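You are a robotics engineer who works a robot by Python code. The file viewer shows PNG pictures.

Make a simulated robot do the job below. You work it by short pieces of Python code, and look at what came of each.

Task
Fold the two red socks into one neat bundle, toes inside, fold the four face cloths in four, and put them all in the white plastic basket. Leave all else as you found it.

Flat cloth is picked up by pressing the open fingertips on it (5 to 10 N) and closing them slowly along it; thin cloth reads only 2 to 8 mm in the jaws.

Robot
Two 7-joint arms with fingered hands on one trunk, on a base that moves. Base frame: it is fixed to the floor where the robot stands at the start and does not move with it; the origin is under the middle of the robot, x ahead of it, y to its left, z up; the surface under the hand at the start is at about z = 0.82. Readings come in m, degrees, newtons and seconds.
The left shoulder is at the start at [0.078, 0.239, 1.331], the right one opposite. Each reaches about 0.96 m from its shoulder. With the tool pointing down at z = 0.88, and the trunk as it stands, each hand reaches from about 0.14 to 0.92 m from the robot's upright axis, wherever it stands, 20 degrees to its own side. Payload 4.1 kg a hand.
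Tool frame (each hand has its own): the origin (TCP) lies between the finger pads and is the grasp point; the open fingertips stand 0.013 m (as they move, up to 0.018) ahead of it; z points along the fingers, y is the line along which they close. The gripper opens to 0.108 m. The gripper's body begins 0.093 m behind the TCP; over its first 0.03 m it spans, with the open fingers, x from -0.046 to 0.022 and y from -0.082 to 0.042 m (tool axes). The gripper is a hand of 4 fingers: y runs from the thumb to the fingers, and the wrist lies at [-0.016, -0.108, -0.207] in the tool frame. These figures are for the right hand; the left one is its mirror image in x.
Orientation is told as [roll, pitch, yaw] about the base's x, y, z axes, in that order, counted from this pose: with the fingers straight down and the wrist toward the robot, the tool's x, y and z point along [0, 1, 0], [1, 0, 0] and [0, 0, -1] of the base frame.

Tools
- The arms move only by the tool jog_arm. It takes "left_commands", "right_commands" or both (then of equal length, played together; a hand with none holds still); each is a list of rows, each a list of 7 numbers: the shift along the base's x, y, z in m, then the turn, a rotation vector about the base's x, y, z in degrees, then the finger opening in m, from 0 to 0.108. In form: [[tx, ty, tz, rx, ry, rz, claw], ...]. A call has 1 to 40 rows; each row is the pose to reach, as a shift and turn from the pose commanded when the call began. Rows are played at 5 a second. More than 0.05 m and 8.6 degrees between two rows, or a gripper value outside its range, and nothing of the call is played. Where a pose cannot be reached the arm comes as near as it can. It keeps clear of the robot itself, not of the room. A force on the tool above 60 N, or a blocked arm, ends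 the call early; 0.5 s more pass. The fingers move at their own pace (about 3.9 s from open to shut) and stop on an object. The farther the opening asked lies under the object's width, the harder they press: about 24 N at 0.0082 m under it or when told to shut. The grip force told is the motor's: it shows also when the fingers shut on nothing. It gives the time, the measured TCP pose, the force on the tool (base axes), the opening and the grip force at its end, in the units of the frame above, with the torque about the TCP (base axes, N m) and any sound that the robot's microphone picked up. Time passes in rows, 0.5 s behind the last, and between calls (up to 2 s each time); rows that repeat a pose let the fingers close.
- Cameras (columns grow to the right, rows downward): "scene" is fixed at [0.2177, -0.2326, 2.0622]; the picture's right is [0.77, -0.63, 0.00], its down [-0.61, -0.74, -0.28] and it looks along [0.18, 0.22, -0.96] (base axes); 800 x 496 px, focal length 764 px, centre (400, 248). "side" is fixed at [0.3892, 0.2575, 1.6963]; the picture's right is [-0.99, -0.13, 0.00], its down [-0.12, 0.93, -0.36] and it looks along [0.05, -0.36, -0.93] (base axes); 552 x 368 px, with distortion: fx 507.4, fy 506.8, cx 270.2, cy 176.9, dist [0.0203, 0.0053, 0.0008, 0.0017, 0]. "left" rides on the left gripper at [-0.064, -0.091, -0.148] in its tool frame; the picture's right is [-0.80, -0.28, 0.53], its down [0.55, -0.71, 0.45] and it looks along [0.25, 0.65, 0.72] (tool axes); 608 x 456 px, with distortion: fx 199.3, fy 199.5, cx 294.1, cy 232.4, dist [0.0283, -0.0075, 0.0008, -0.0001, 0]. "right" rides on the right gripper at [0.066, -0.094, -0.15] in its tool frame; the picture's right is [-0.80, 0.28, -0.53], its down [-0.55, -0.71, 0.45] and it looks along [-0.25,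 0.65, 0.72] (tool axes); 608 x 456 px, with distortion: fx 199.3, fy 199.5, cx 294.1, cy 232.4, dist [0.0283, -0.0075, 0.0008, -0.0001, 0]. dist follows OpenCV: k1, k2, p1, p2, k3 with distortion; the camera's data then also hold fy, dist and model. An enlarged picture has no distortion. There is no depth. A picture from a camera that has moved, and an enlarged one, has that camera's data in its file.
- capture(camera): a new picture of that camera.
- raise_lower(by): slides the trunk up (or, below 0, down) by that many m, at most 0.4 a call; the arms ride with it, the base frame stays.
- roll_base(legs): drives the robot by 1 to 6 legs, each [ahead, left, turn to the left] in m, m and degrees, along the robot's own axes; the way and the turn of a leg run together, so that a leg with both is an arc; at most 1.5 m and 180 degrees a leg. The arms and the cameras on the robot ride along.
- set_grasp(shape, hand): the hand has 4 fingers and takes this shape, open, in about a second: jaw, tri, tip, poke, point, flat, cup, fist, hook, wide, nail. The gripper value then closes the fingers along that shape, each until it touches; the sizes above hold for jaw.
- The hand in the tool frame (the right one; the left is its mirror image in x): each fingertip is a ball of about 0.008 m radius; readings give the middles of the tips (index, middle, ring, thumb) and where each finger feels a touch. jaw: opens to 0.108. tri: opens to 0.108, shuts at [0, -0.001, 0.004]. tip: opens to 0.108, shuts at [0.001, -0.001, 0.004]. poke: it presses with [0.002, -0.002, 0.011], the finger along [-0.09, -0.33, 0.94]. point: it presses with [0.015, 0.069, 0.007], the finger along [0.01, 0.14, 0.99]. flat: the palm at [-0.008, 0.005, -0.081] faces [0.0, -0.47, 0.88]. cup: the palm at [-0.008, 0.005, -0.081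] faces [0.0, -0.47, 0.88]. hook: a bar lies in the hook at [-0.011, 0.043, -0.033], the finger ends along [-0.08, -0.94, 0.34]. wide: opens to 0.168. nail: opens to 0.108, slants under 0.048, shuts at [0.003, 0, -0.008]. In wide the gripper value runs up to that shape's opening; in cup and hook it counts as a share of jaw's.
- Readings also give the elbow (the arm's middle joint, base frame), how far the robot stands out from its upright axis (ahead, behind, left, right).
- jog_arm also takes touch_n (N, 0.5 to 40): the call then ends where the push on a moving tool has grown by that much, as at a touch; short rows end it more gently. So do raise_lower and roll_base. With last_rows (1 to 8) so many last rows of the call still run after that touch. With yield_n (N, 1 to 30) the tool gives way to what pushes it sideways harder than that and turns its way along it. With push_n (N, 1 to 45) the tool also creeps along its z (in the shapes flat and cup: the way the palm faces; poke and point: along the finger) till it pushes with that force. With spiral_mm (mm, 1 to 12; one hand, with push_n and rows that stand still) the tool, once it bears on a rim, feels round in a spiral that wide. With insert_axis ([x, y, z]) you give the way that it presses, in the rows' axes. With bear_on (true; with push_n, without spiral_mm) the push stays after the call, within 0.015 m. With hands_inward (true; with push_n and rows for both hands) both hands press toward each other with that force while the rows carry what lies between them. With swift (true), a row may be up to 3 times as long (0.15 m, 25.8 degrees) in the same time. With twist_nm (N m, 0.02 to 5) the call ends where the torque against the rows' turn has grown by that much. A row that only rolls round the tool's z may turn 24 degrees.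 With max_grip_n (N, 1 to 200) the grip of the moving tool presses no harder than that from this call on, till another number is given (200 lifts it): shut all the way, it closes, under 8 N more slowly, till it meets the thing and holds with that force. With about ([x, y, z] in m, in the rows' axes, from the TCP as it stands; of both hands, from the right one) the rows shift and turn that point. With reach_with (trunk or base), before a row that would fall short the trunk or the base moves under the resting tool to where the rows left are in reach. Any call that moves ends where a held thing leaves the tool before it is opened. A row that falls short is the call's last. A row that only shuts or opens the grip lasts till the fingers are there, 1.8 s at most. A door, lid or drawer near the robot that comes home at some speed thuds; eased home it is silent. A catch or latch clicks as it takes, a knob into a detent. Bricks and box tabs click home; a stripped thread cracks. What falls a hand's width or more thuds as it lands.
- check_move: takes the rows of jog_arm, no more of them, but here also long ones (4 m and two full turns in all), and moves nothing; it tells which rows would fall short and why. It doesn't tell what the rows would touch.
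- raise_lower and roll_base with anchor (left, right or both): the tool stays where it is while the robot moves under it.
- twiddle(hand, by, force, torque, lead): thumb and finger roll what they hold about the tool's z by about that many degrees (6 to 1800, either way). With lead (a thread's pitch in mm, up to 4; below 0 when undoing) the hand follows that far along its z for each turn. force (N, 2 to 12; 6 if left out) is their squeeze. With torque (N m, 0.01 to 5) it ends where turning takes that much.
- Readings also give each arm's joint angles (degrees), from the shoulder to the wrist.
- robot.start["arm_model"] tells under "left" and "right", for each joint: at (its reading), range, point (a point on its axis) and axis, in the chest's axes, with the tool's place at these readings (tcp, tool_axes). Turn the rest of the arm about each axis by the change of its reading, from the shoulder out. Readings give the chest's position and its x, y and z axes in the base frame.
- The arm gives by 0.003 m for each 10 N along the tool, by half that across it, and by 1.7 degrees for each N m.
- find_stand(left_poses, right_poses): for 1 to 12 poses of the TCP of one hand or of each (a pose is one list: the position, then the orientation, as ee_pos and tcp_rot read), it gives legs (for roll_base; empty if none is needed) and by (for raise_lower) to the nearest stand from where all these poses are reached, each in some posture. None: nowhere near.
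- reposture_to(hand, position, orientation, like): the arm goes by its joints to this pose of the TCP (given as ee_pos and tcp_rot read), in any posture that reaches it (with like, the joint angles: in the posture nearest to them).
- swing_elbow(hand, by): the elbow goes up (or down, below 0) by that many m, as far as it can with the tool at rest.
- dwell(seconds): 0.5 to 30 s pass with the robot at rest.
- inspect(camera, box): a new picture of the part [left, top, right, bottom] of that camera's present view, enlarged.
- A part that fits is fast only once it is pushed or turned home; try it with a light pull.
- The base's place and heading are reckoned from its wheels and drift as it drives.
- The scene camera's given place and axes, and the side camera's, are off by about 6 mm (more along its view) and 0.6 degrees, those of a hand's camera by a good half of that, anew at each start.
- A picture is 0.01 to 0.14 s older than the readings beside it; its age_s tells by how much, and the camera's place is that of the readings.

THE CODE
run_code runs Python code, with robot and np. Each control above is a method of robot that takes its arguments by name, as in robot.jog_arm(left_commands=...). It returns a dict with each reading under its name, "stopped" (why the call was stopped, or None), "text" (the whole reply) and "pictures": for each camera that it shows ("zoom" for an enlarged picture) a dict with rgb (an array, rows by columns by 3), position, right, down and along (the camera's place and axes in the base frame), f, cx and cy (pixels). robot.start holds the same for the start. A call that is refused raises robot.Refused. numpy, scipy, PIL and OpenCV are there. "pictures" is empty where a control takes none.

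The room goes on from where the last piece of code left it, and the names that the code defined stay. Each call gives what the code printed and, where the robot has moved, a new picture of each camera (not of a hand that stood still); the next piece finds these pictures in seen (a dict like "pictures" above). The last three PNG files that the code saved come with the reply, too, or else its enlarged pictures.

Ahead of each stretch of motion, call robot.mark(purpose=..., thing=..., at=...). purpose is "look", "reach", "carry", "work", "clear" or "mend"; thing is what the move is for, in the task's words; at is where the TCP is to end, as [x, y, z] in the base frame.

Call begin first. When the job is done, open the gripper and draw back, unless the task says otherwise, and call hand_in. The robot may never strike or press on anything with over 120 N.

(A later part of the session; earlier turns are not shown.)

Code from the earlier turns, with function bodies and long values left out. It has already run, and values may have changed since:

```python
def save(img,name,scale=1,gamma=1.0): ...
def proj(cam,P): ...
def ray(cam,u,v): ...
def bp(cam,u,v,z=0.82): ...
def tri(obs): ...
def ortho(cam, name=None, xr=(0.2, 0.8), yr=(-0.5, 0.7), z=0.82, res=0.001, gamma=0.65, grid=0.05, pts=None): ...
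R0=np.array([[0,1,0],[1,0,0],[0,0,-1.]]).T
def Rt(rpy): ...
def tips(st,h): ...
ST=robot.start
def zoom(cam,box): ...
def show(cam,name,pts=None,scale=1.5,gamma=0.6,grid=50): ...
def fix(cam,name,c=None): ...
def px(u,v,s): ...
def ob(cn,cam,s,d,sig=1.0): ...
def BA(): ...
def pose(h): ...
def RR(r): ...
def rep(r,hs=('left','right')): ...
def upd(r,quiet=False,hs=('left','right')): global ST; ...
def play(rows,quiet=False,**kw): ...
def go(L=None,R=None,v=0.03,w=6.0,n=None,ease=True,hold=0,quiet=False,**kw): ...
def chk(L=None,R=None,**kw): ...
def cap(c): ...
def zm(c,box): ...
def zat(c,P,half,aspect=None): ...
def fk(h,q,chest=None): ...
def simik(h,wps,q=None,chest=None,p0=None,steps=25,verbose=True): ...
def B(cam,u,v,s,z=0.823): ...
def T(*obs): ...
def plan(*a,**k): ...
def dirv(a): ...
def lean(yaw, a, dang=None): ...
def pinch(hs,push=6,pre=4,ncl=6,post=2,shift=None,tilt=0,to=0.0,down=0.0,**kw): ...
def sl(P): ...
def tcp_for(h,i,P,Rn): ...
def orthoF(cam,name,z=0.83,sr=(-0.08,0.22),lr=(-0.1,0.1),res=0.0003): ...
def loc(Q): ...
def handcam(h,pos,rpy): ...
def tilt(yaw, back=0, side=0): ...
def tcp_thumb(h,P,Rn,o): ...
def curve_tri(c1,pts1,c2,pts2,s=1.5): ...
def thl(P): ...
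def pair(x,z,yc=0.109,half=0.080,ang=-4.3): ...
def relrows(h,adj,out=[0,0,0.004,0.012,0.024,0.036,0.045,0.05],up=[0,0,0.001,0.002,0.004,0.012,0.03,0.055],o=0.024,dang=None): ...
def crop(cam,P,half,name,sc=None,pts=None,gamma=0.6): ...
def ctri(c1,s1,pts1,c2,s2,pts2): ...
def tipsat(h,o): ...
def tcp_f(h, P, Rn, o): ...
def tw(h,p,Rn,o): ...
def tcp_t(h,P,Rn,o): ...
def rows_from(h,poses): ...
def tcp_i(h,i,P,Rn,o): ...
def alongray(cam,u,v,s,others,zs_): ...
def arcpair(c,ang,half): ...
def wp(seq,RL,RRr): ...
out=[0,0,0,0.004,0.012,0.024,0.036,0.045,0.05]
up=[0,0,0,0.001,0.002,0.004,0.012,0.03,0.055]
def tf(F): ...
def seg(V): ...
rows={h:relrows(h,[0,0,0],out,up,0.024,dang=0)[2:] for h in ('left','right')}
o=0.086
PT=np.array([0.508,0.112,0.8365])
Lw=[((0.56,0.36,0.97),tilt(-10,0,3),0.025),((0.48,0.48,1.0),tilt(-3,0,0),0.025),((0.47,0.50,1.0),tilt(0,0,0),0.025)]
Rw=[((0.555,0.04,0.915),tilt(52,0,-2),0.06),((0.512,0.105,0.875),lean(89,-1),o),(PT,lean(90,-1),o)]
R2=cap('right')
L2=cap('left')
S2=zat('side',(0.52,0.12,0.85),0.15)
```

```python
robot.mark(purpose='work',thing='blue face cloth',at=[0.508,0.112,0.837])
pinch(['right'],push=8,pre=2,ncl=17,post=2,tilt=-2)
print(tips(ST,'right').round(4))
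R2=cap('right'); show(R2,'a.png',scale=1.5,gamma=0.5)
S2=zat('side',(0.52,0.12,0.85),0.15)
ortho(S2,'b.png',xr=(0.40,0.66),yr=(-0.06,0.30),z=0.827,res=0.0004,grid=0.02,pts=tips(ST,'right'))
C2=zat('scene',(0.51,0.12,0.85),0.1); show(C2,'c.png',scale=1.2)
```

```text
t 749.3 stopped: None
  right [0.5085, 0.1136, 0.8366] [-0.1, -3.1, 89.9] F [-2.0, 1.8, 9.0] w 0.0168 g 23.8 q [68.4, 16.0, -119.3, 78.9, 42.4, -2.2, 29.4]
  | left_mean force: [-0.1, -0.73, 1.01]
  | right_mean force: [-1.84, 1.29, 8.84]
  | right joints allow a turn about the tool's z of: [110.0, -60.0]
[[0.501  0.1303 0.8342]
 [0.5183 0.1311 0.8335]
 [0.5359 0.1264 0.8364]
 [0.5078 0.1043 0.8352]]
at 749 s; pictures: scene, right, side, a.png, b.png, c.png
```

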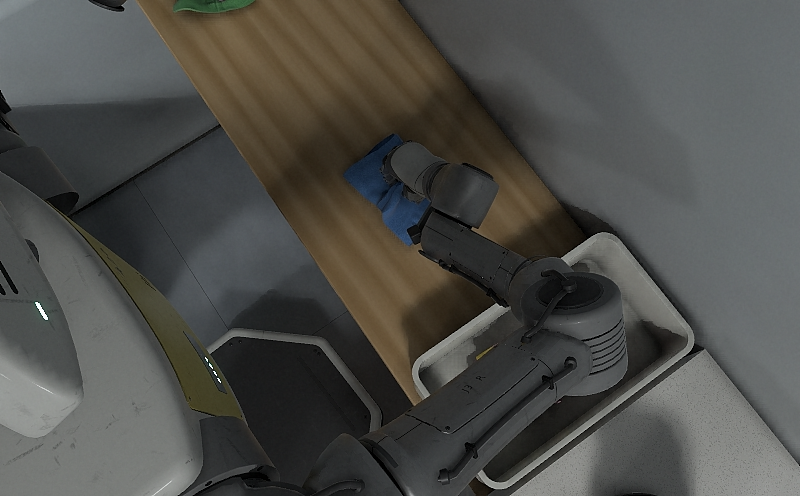

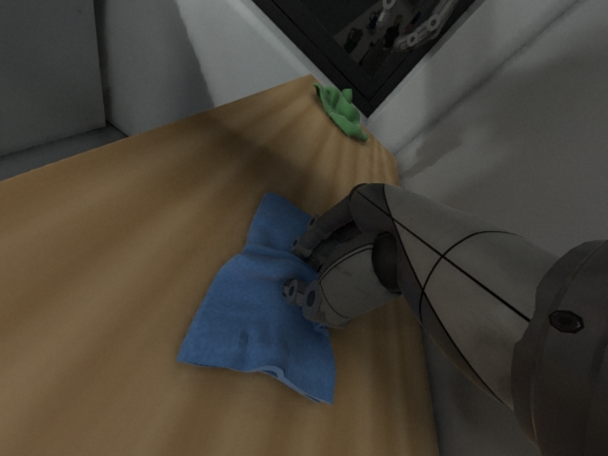

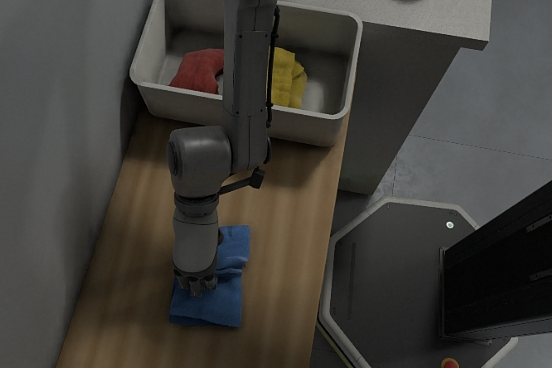

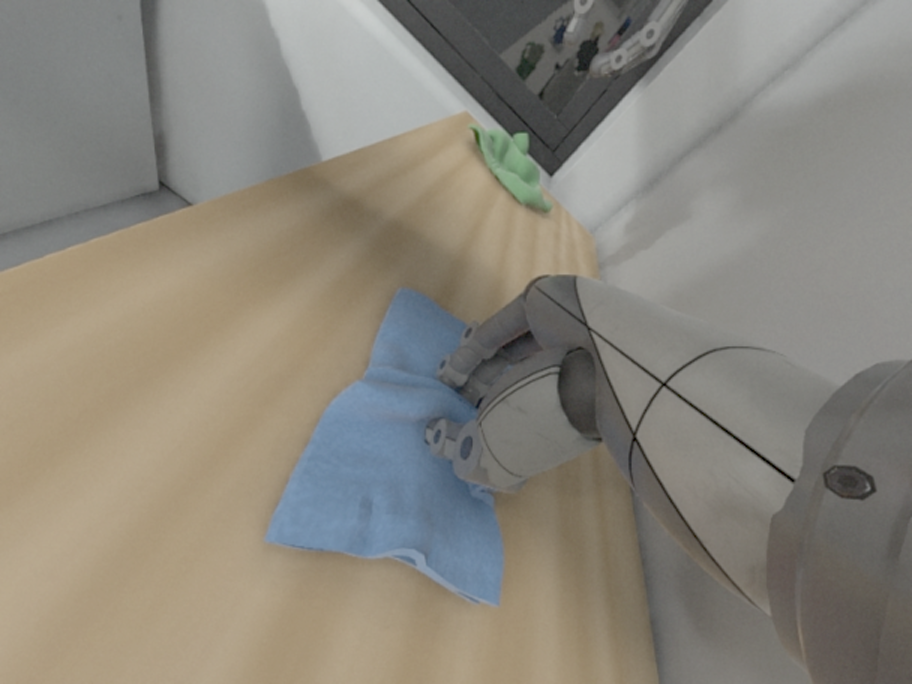

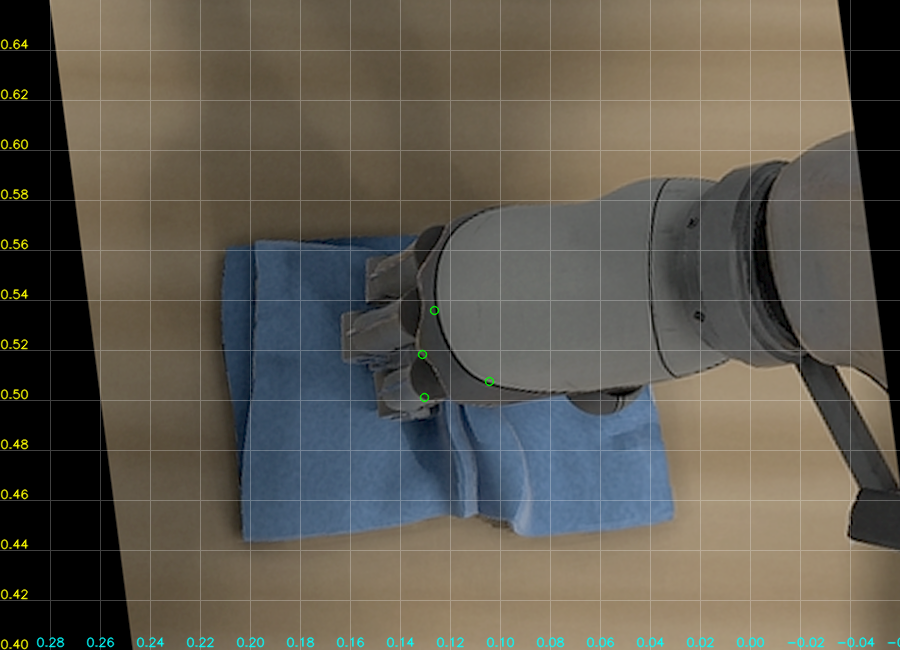

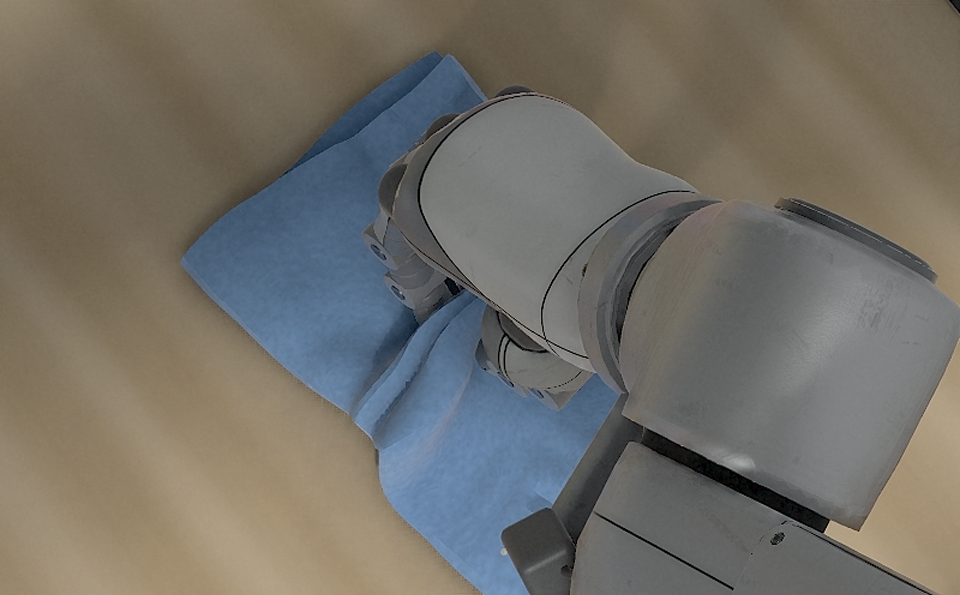

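```python
W=[((0.509,0.112,0.87),lean(90,-3),0),((0.51,0.095,0.96),lean(86,-2),0),((0.51,0.0,1.075),lean(62,0),0),((0.51,-0.14,1.10),lean(28,-5),0),((0.51,-0.232,1.075),lean(4,-15),0),((0.508,-0.243,1.025),lean(-4,-22),0)]
lay=[((0.497,-0.244,0.995),lean(-4,-24)),((0.47,-0.244,0.972),lean(-4,-22)),((0.44,-0.244,0.94),lean(-4,-17)),((0.42,-0.244,0.91),lean(-4,-12)),((0.408,-0.244,0.888),lean(-4,-9))]
simik('right',[(w[0],w[1]) for w in W]+lay)
for P_,R_ in lay:
    M=R_.as_matrix()@R0; print([(np.array(P_)+M@q).round(3).tolist() for q in ([0.066,-0.094,-0.15],[0,-0.082,-0.093],[0,-0.06,-0.06],[-0.016,-0.108,-0.207])])
robot.mark(purpose='carry',thing='blue face cloth',at=[0.408,-0.244,0.888])
go(R=W,v=0.022,w=4.5,max_grip_n=14)
S1=zat('side',(0.48,-0.25,0.92),0.12); show(S1,'a.png',scale=1.6)
R1=zat('right',(0.50,-0.24,0.94),0.11); show(R1,'b.png',scale=1.5)
C1=zat('scene',(0.48,-0.25,0.92),0.12); show(C1,'c.png',scale=1.2)
```

```text
right [0.509 0.112 0.87 ] err 0.000 q [  72.   18. -119.   84.   43.   -3.   31.] elbow [ 0.449 -0.252  1.297] wrist [ 0.525 -0.007  1.071]
right [0.51  0.095 0.96 ] err 0.000 q [  78.   28. -113.  100.   42.  -13.   37.] elbow [ 0.461 -0.297  1.358] wrist [ 0.518 -0.021  1.163]
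right [0.51  0.    1.075] err 0.000 q [  77.   48. -101.  124.   35.  -37.   57.] elbow [ 0.424 -0.419  1.402] wrist [ 0.473 -0.103  1.282]
right [ 0.51 -0.14  1.1 ] err 0.000 q [ 61.  67. -92. 137.  15. -56.  82.] elbow [ 0.324 -0.532  1.381] wrist [ 0.406 -0.213  1.297]
right [ 0.51  -0.232  1.075] err 0.000 q [ 44.  72. -89. 137.  -9. -68. 102.] elbow [ 0.256 -0.568  1.341] wrist [ 0.353 -0.259  1.247]
right [ 0.508 -0.243  1.025] err 0.000 q [ 36.  65. -89. 129. -23. -76. 110.] elbow [ 0.245 -0.554  1.282] wrist [ 0.329 -0.247  1.176]
right [ 0.497 -0.244  0.995] err 0.000 q [ 32.  63. -91. 125. -30. -76. 113.] elbow [ 0.235 -0.549  1.261] wrist [ 0.313 -0.247  1.14 ]
right [ 0.47  -0.244  0.972] err 0.000 q [ 30.  63. -92. 124. -32. -76. 114.] elbow [ 0.223 -0.55   1.251] wrist [ 0.291 -0.248  1.123]
right [ 0.44  -0.244  0.94 ] err 0.000 q [ 28.  62. -94. 124. -31. -75. 115.] elbow [ 0.213 -0.549  1.241] wrist [ 0.275 -0.249  1.106]
right [ 0.42  -0.244  0.91 ] err 0.000 q [ 27.  61. -95. 122. -28. -73. 115.] elbow [ 0.21  -0.546  1.234] wrist [ 0.27 -0.25  1.09]
right [ 0.408 -0.244  0.888] err 0.000 q [ 26.  60. -96. 120. -27. -71. 115.] elbow [ 0.208 -0.543  1.228] wrist [ 0.268 -0.25   1.075]
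[[0.355, -0.168, 1.094], [0.385, -0.236, 1.047], [0.418, -0.238, 1.025], [0.313, -0.247, 1.14]]
[[0.332, -0.168, 1.076], [0.359, -0.236, 1.028], [0.392, -0.239, 1.005], [0.292, -0.248, 1.123]]
[[0.311, -0.169, 1.056], [0.335, -0.237, 1.005], [0.365, -0.239, 0.98], [0.275, -0.249, 1.106]]
[[0.302, -0.17, 1.037], [0.321, -0.237, 0.984], [0.349, -0.239, 0.956], [0.271, -0.25, 1.09]]
[[0.297, -0.17, 1.021], [0.313, -0.237, 0.967], [0.34, -0.239, 0.938], [0.268, -0.25, 1.076]]
t 755.8 stopped: None
  right [0.5072, -0.2447, 1.0214] [0.3, -21.7, -4.0] F [-0.5, 0.2, -0.6] w 0.0129 g 14.0 q [36.1, 65.5, -90.5, 129.2, -24.1, -76.0, 111.0]
  | right joints allow a turn about the tool's z of: [100.0, -340.0]
at 757 s; pictures: scene, right, side, a.png, b.png, c.png
```

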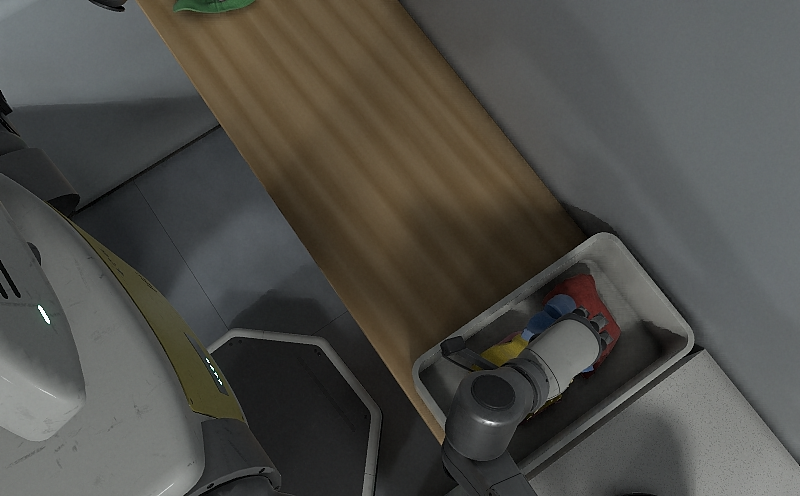

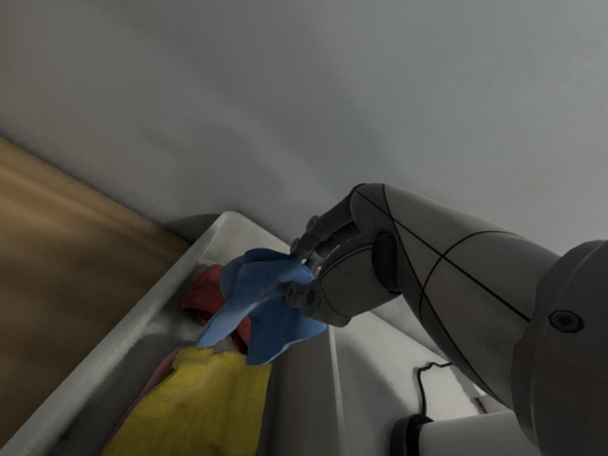

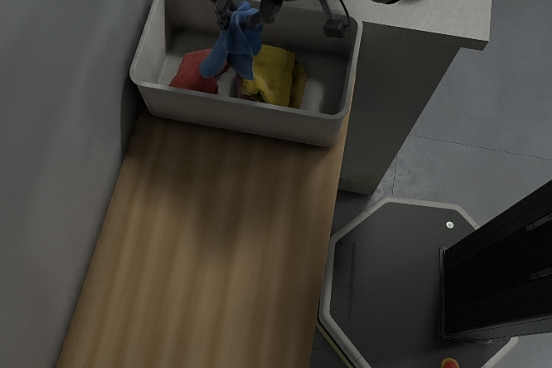

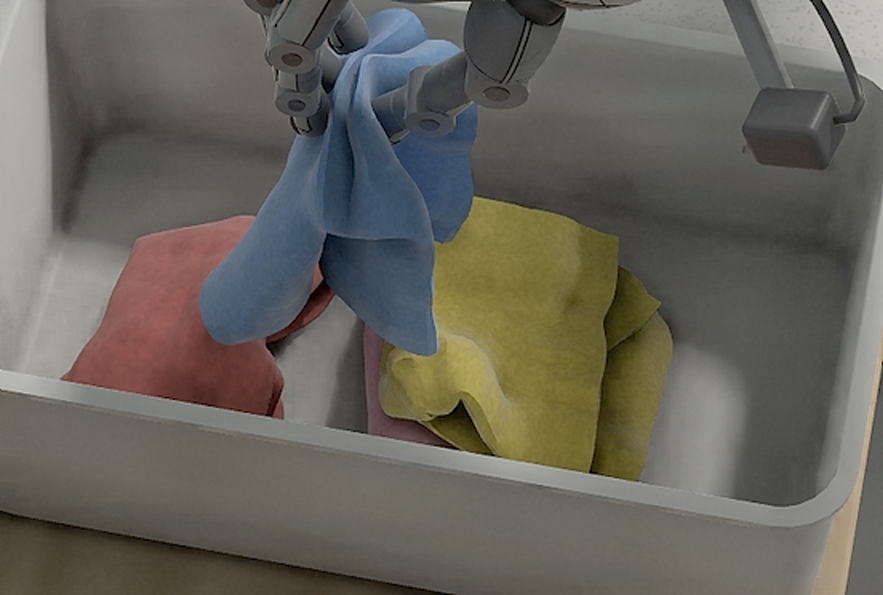

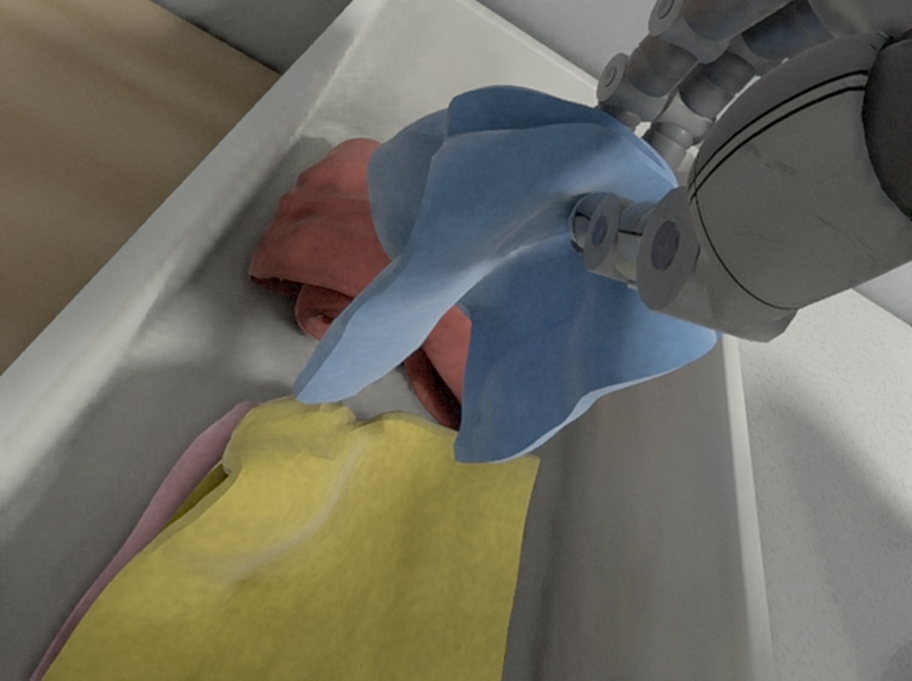

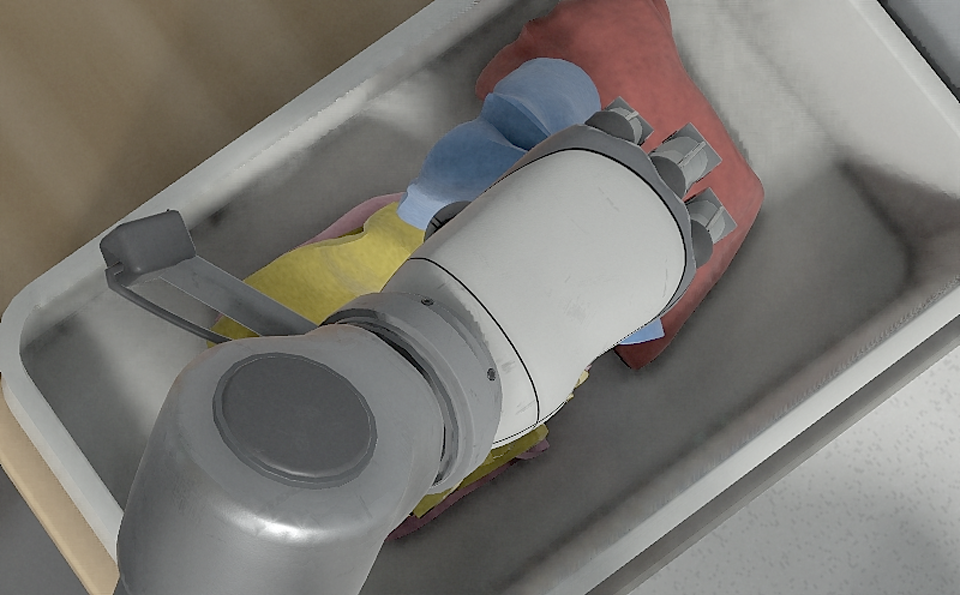

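```python
print('thumb half +y corner',T((S1,432,352,1.6),(R1,300,398,1.5),(C1,400,212,1.2)))
print('thumb half -y corner',T((S1,445,240,1.6),(R1,457,460,1.5)))
print('thumb half mid',T((S1,328,280,1.6),(R1,462,303,1.5)))
print('finger half +y',T((S1,210,330,1.6),(R1,375,160,1.5),(C1,545,62,1.2)))
print('ridge +y end',T((S1,328,232,1.6),(R1,447,120,1.5),(C1,483,108,1.2)))
print('ridge -y end',T((S1,440,42,1.6),(R1,717,338,1.5)))
print('yellow -y fold',T((S1,455,195,1.6),(R1,538,457,1.5)),B(R1,538,457,1.5,0.91))
```

```text
thumb half +y corner (array([ 0.4768, -0.2037,  0.9267]), np.float64(1.7))
thumb half -y corner (array([ 0.4791, -0.2578,  0.9218]), np.float64(2.3))
thumb half mid (array([ 0.5268, -0.2418,  0.9194]), np.float64(10.2))
finger half +y (array([ 0.5622, -0.195 ,  0.9346]), np.float64(3.4))
ridge +y end (array([ 0.5092, -0.1958,  1.012 ]), np.float64(3.6))
ridge -y end (array([ 0.4827, -0.2839,  1.0126]), np.float64(0.2))
yellow -y fold (array([ 0.4775, -0.273 ,  0.9379]), np.float64(5.9)) [ 0.4941 -0.2922  0.91  ]
at 757 s; pictures: none, as the robot has not moved
```

```python
W=[((0.54,-0.248,1.012),lean(-2,-24),0),((0.549,-0.25,0.972),lean(0,-26),0),((0.522,-0.25,0.962),lean(0,-27),0),((0.485,-0.249,0.957),lean(0,-26),0)]
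go(R=W,v=0.012,w=3)
S1=zat('side',(0.48,-0.25,0.92),0.12); show(S1,'a.png',scale=1.6)
R1=zat('right',(0.49,-0.24,0.92),0.09); show(R1,'b.png',scale=1.5)
C1=zat('scene',(0.48,-0.25,0.92),0.12); show(C1,'c.png',scale=1.2)
```

```text
t 760.1 stopped: None
  right [0.4854, -0.2488, 0.957] [-0.2, -26.2, 0.0] F [0.0, 1.0, -2.7] w 0.0115 g 13.6 q [29.2, 62.5, -93.2, 118.2, -40.0, -70.5, 118.1]
  | right joints allow a turn about the tool's z of: [120.0, -70.0]
at 760 s; pictures: scene, right, side, a.png, b.png, c.png
```

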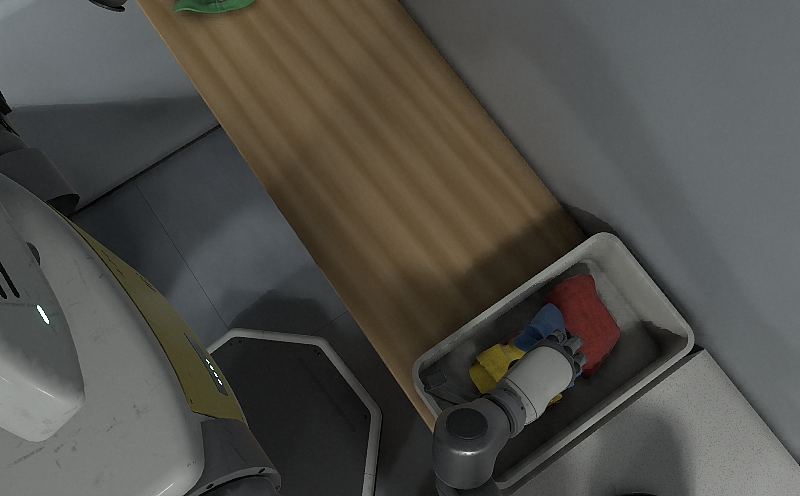

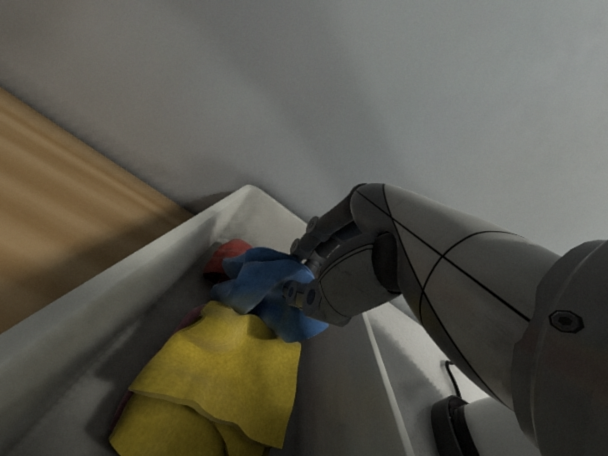

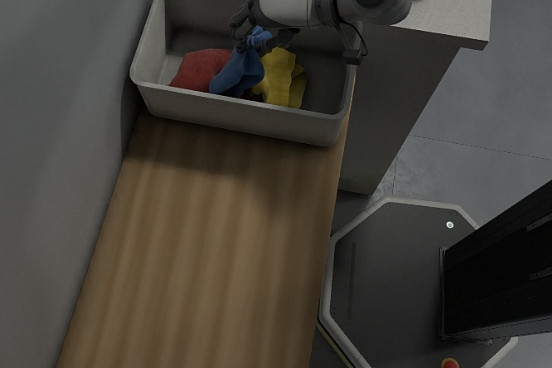

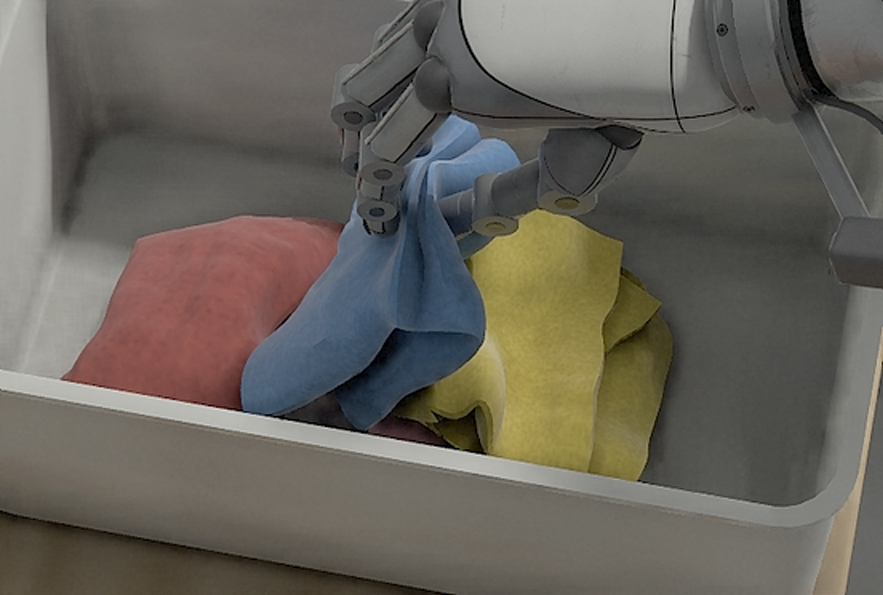

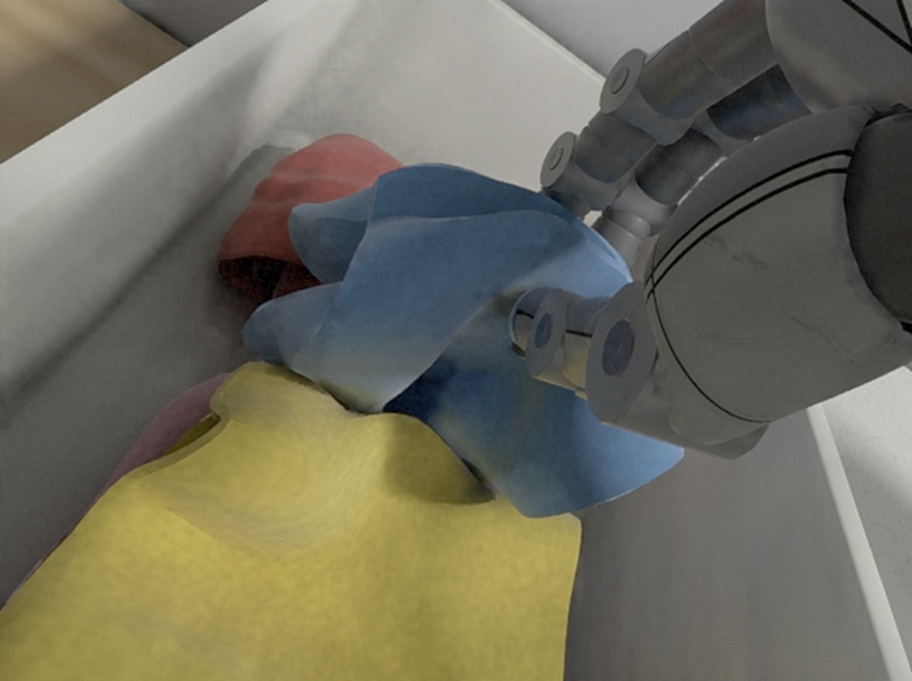

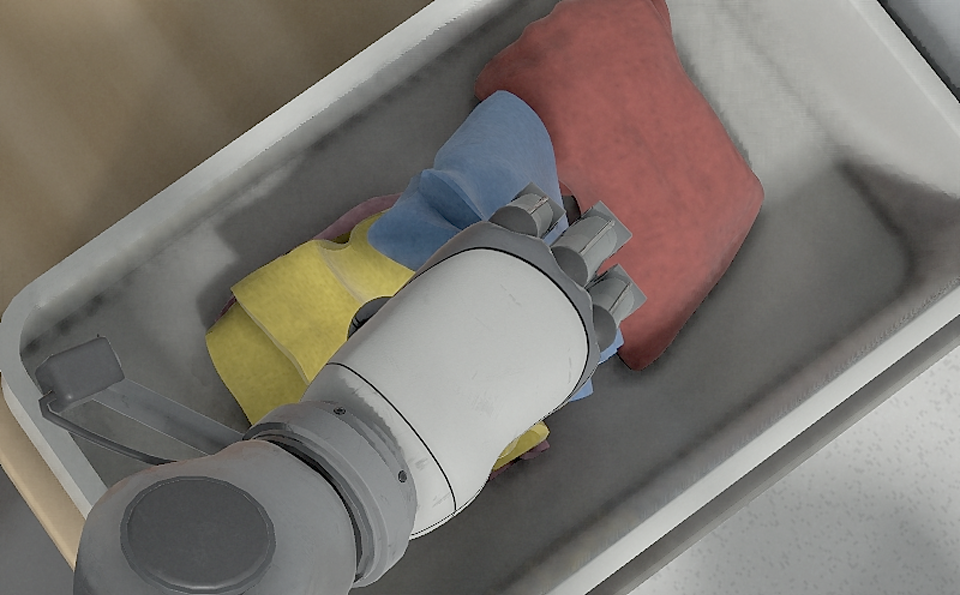

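```python
W=[((0.452,-0.247,0.947),lean(-1,-22),0),((0.425,-0.245,0.925),lean(-2,-15),0),((0.409,-0.244,0.896),lean(-3,-10),0)]
go(R=W,v=0.011,w=3)
print(tips(ST,'right').round(3))
S1=zat('side',(0.46,-0.25,0.90),0.11); show(S1,'a.png',scale=1.6)
R1=zat('right',(0.45,-0.24,0.90),0.09); show(R1,'b.png',scale=1.5)
C1=zat('scene',(0.47,-0.25,0.90),0.10); show(C1,'c.png',scale=1.2)
```

```text
t 763.0 stopped: None
  right [0.4091, -0.244, 0.8973] [0.0, -10.2, -2.9] F [1.0, -1.5, 2.7] w 0.0073 g 14.2 q [25.5, 60.8, -95.7, 121.3, -28.4, -71.3, 114.4]
  | right joints allow a turn about the tool's z of: [110.0, -340.0]
[[ 0.422 -0.236  0.895]
 [ 0.422 -0.255  0.897]
 [ 0.415 -0.271  0.897]
 [ 0.398 -0.243  0.892]]
at 763 s; pictures: scene, right, side, a.png, b.png, c.png
```

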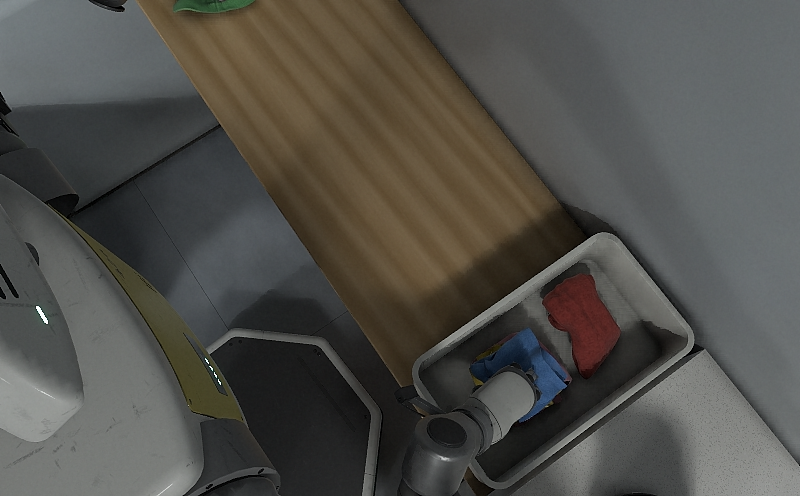

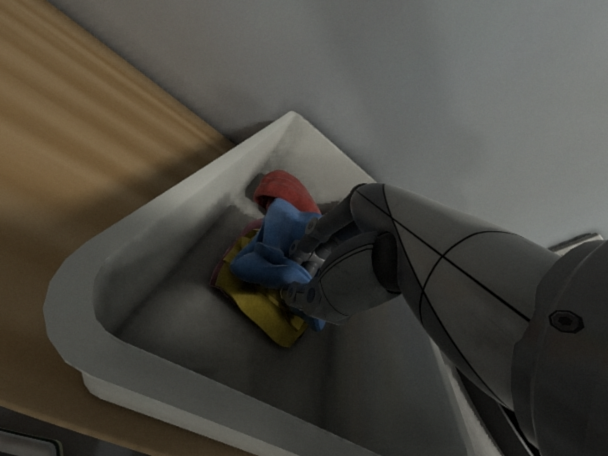

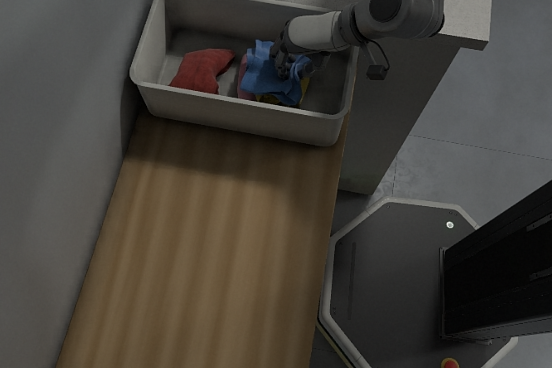

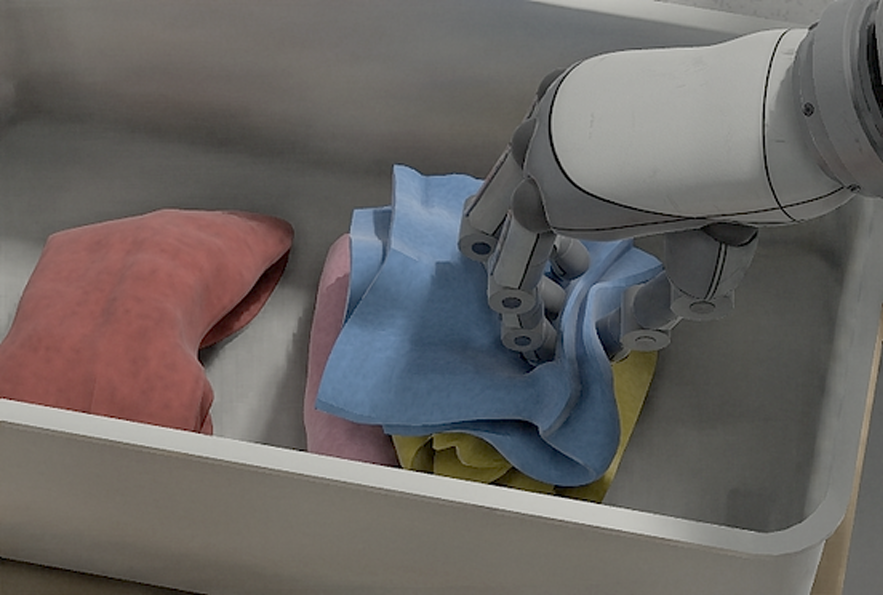

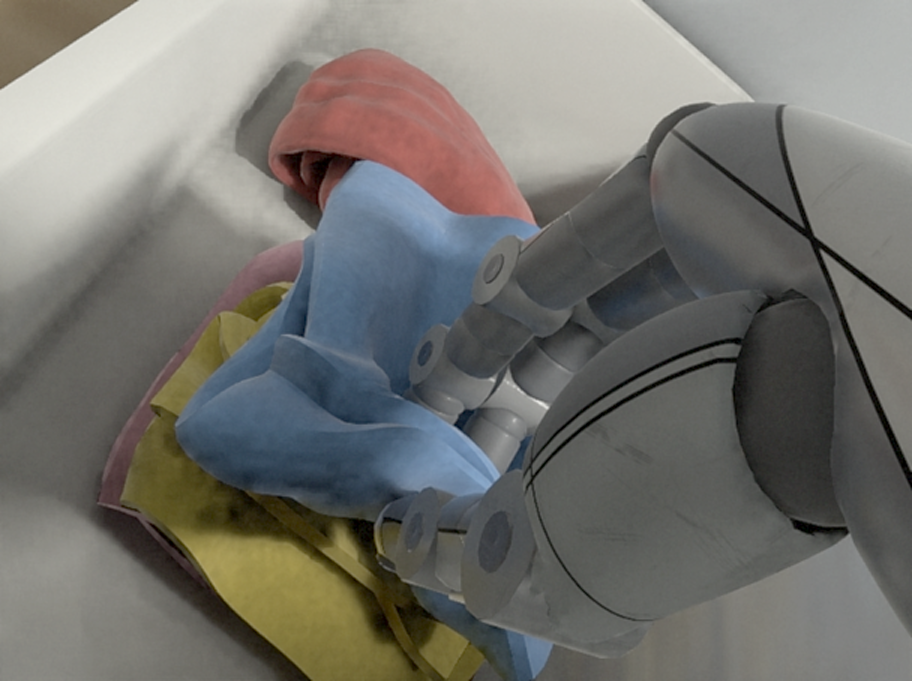

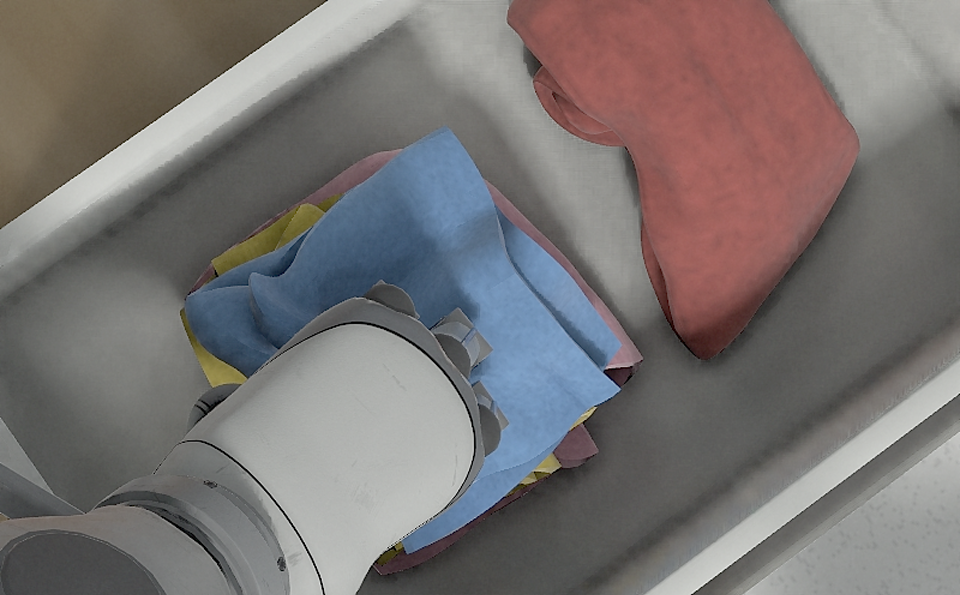

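```python
print('upper +y corner',T((S1,317,408,1.6),(R1,360,160,1.5),(C1,447,127,1.2)))
print('upper -y corner',T((S1,395,165,1.6),(C1,620,392,1.2)))
print('lower -y corner',T((S1,353,210,1.6),(C1,607,370,1.2)))
print('pink -y',T((S1,345,235,1.6),(C1,642,360,1.2)))
print('blue near +y',T((S1,590,484,1.6),(R1,178,430,1.5),(C1,186,300,1.2)))
print('yellow +y fold',T((S1,393,437,1.6),(R1,290,284,1.5),(C1,343,194,1.2)))
S2=zat('side',(0.46,-0.2,0.885),0.045); show(S2,'a.png',scale=1.6,gamma=0.45)
R2=zat('right',(0.45,-0.2,0.88),0.05); show(R2,'b.png',scale=1.5,gamma=0.45)
C2=zat('scene',(0.46,-0.29,0.89),0.045); show(C2,'c.png',scale=1.2,gamma=0.45)
```

```text
upper +y corner (array([ 0.4999, -0.1986,  0.8977]), np.float64(1.2))
upper -y corner (array([ 0.4846, -0.3026,  0.9036]), np.float64(0.6))
lower -y corner (array([ 0.4967, -0.2966,  0.8781]), np.float64(9.9))
pink -y (array([ 0.5075, -0.3019,  0.8554]), np.float64(3.1))
blue near +y (array([ 0.3959, -0.1874,  0.8852]), np.float64(3.6))
yellow +y fold (array([ 0.4663, -0.1979,  0.8751]), np.float64(14.8))
at 763 s; pictures: a.png, b.png, c.png
```

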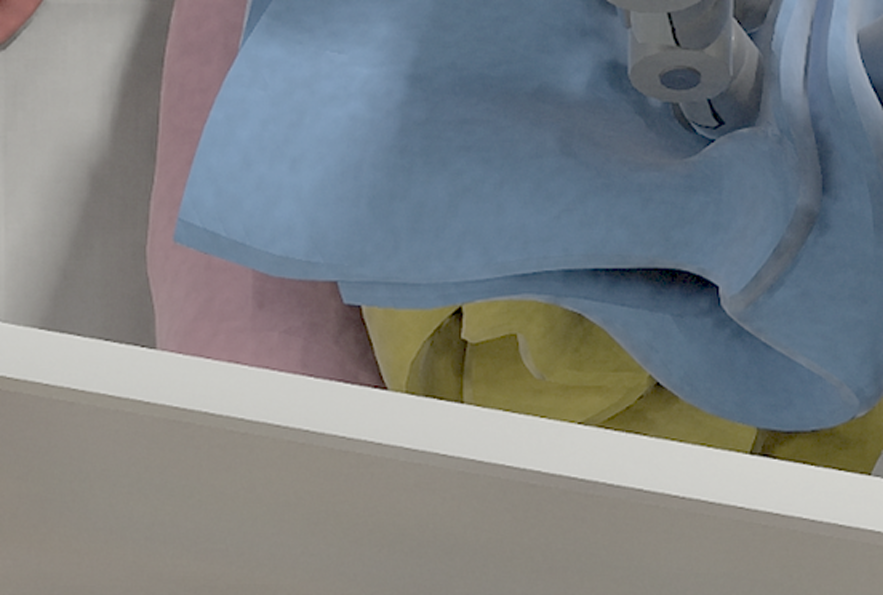

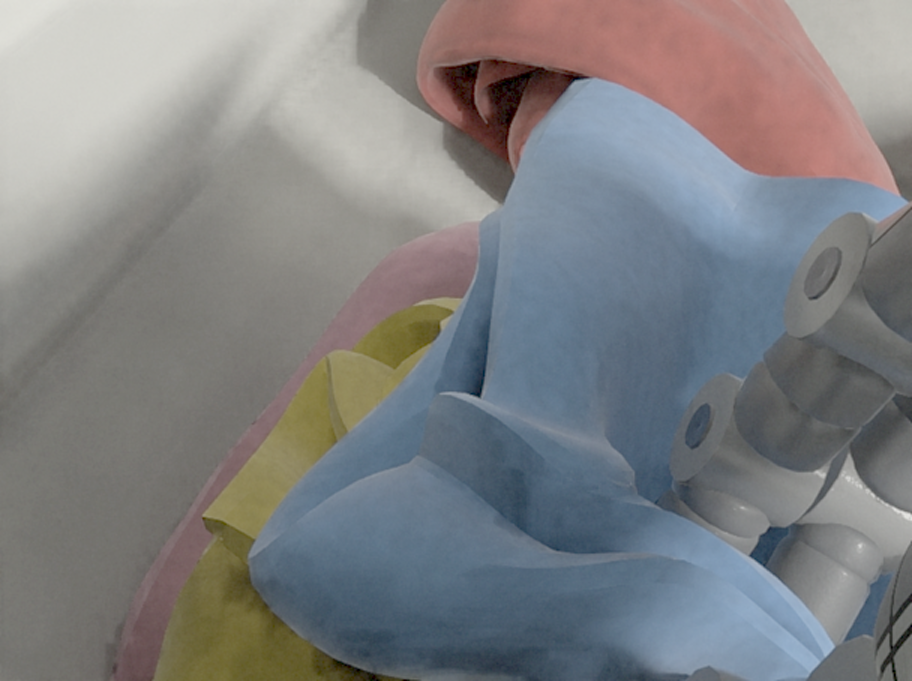

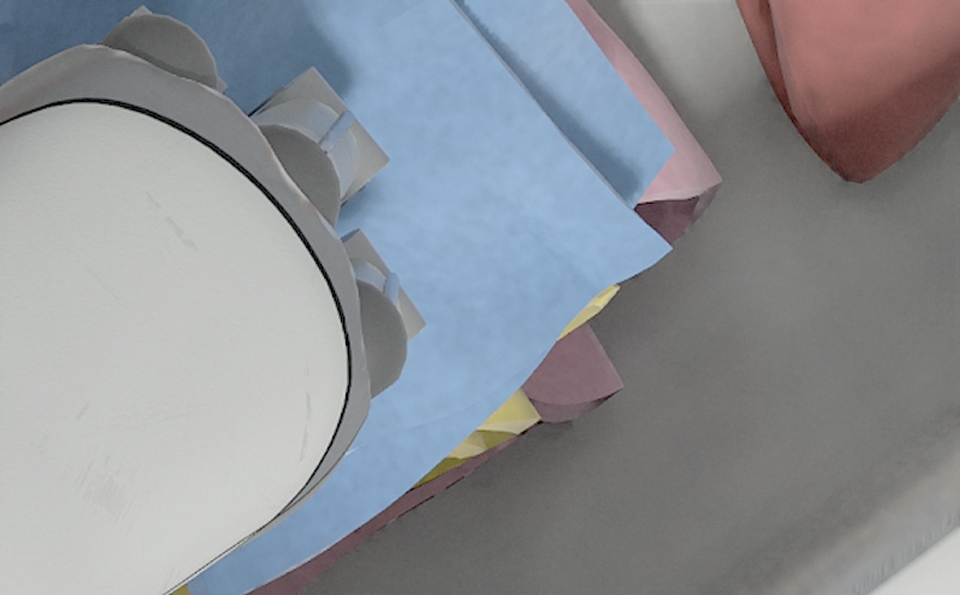

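```python
print('yellow upper +y corner',B(R2,207,520,1.5,0.861).round(3), T((R2,207,520,1.5),(C1,213,262,1.2)))
print('yellow bump',T((R2,330,352,1.5),(C1,300,205,1.2)), T((R2,330,352,1.5),(S2,570,420,1.6)))
print('yellow fold +y',T((R2,440,300,1.5),(S2,440,325,1.6)),B(S2,365,320,1.6,0.87).round(3))
print('yellow fold -y',[B(C2,618,287,1.2,z).round(3) for z in (0.87,0.89)])
print('yellow lower +y',T((R1,123,497,1.5),(C1,182,310,1.2)))
print('pink near +y',T((R1,100,502,1.5),(C1,190,293,1.2)))
R3=zat('right',(0.40,-0.25,0.86),0.06); show(R3,'a.png',scale=1.5,gamma=0.45)
```

```text
yellow upper +y corner [ 0.416 -0.183  0.861] (array([ 0.4129, -0.1828,  0.866 ]), np.float64(0.1))
yellow bump (array([ 0.4497, -0.1867,  0.8651]), np.float64(0.1)) (array([ 0.4382, -0.1857,  0.8778]), np.float64(1.8))
yellow fold +y (array([ 0.4596, -0.1978,  0.8779]), np.float64(8.2)) [ 0.473 -0.204  0.87 ]
yellow fold -y [array([ 0.482, -0.303,  0.87 ]), array([ 0.478, -0.302,  0.89 ])]
yellow lower +y (array([ 0.3954, -0.188 ,  0.8552]), np.float64(0.6))
pink near +y (array([ 0.4048, -0.1852,  0.832 ]), np.float64(1.3))
at 763 s; pictures: a.png
```

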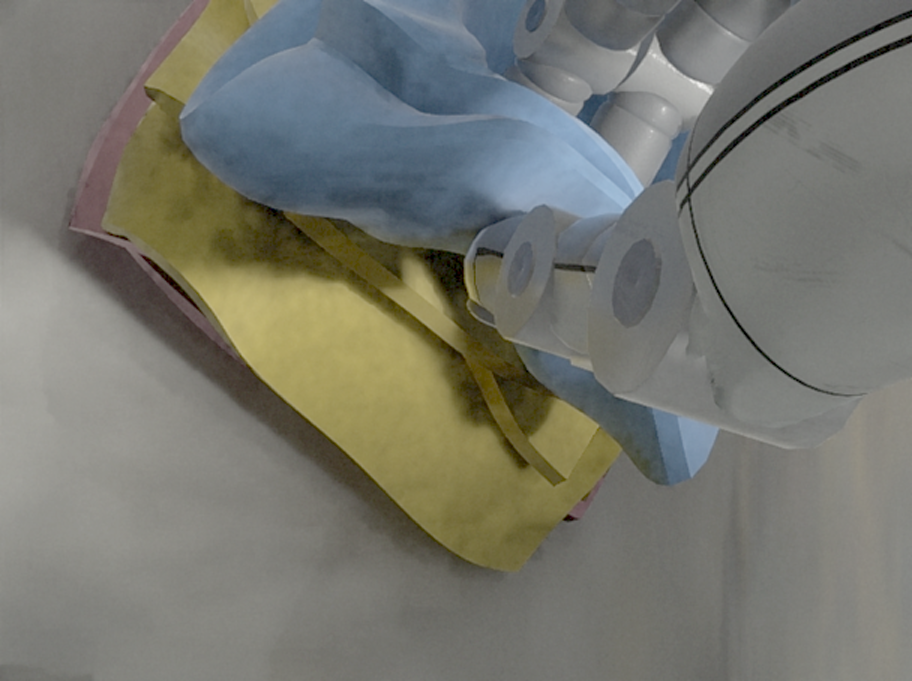

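```python
robot.mark(purpose='mend',thing='yellow face cloth',at=[0.52,-0.245,1.035])
W=[((0.425,-0.245,0.93),lean(-2,-10),0),((0.46,-0.245,0.972),lean(-2,-8),0),((0.495,-0.245,1.005),lean(-2,-5),0),((0.52,-0.245,1.035),lean(-2,0),0)]
go(R=W,v=0.014,w=3)
S1=zat('side',(0.46,-0.25,0.90),0.11); show(S1,'a.png',scale=1.6)
R1=zat('right',(0.47,-0.24,0.90),0.10); show(R1,'b.png',scale=1.5)
C1=zat('scene',(0.47,-0.25,0.90),0.10); show(C1,'c.png',scale=1.2)
```

```text
t 766.8 stopped: None
  right [0.5207, -0.245, 1.0344] [0.0, 0.3, -2.3] F [-1.6, -1.7, -0.6] w 0.0046 g 14.4 q [50.5, 69.3, -89.1, 132.3, 14.1, -68.2, 99.3]
  | right joints allow a turn about the tool's z of: [80.0, -80.0]
at 768 s; pictures: scene, right, side, a.png, b.png, c.png
```

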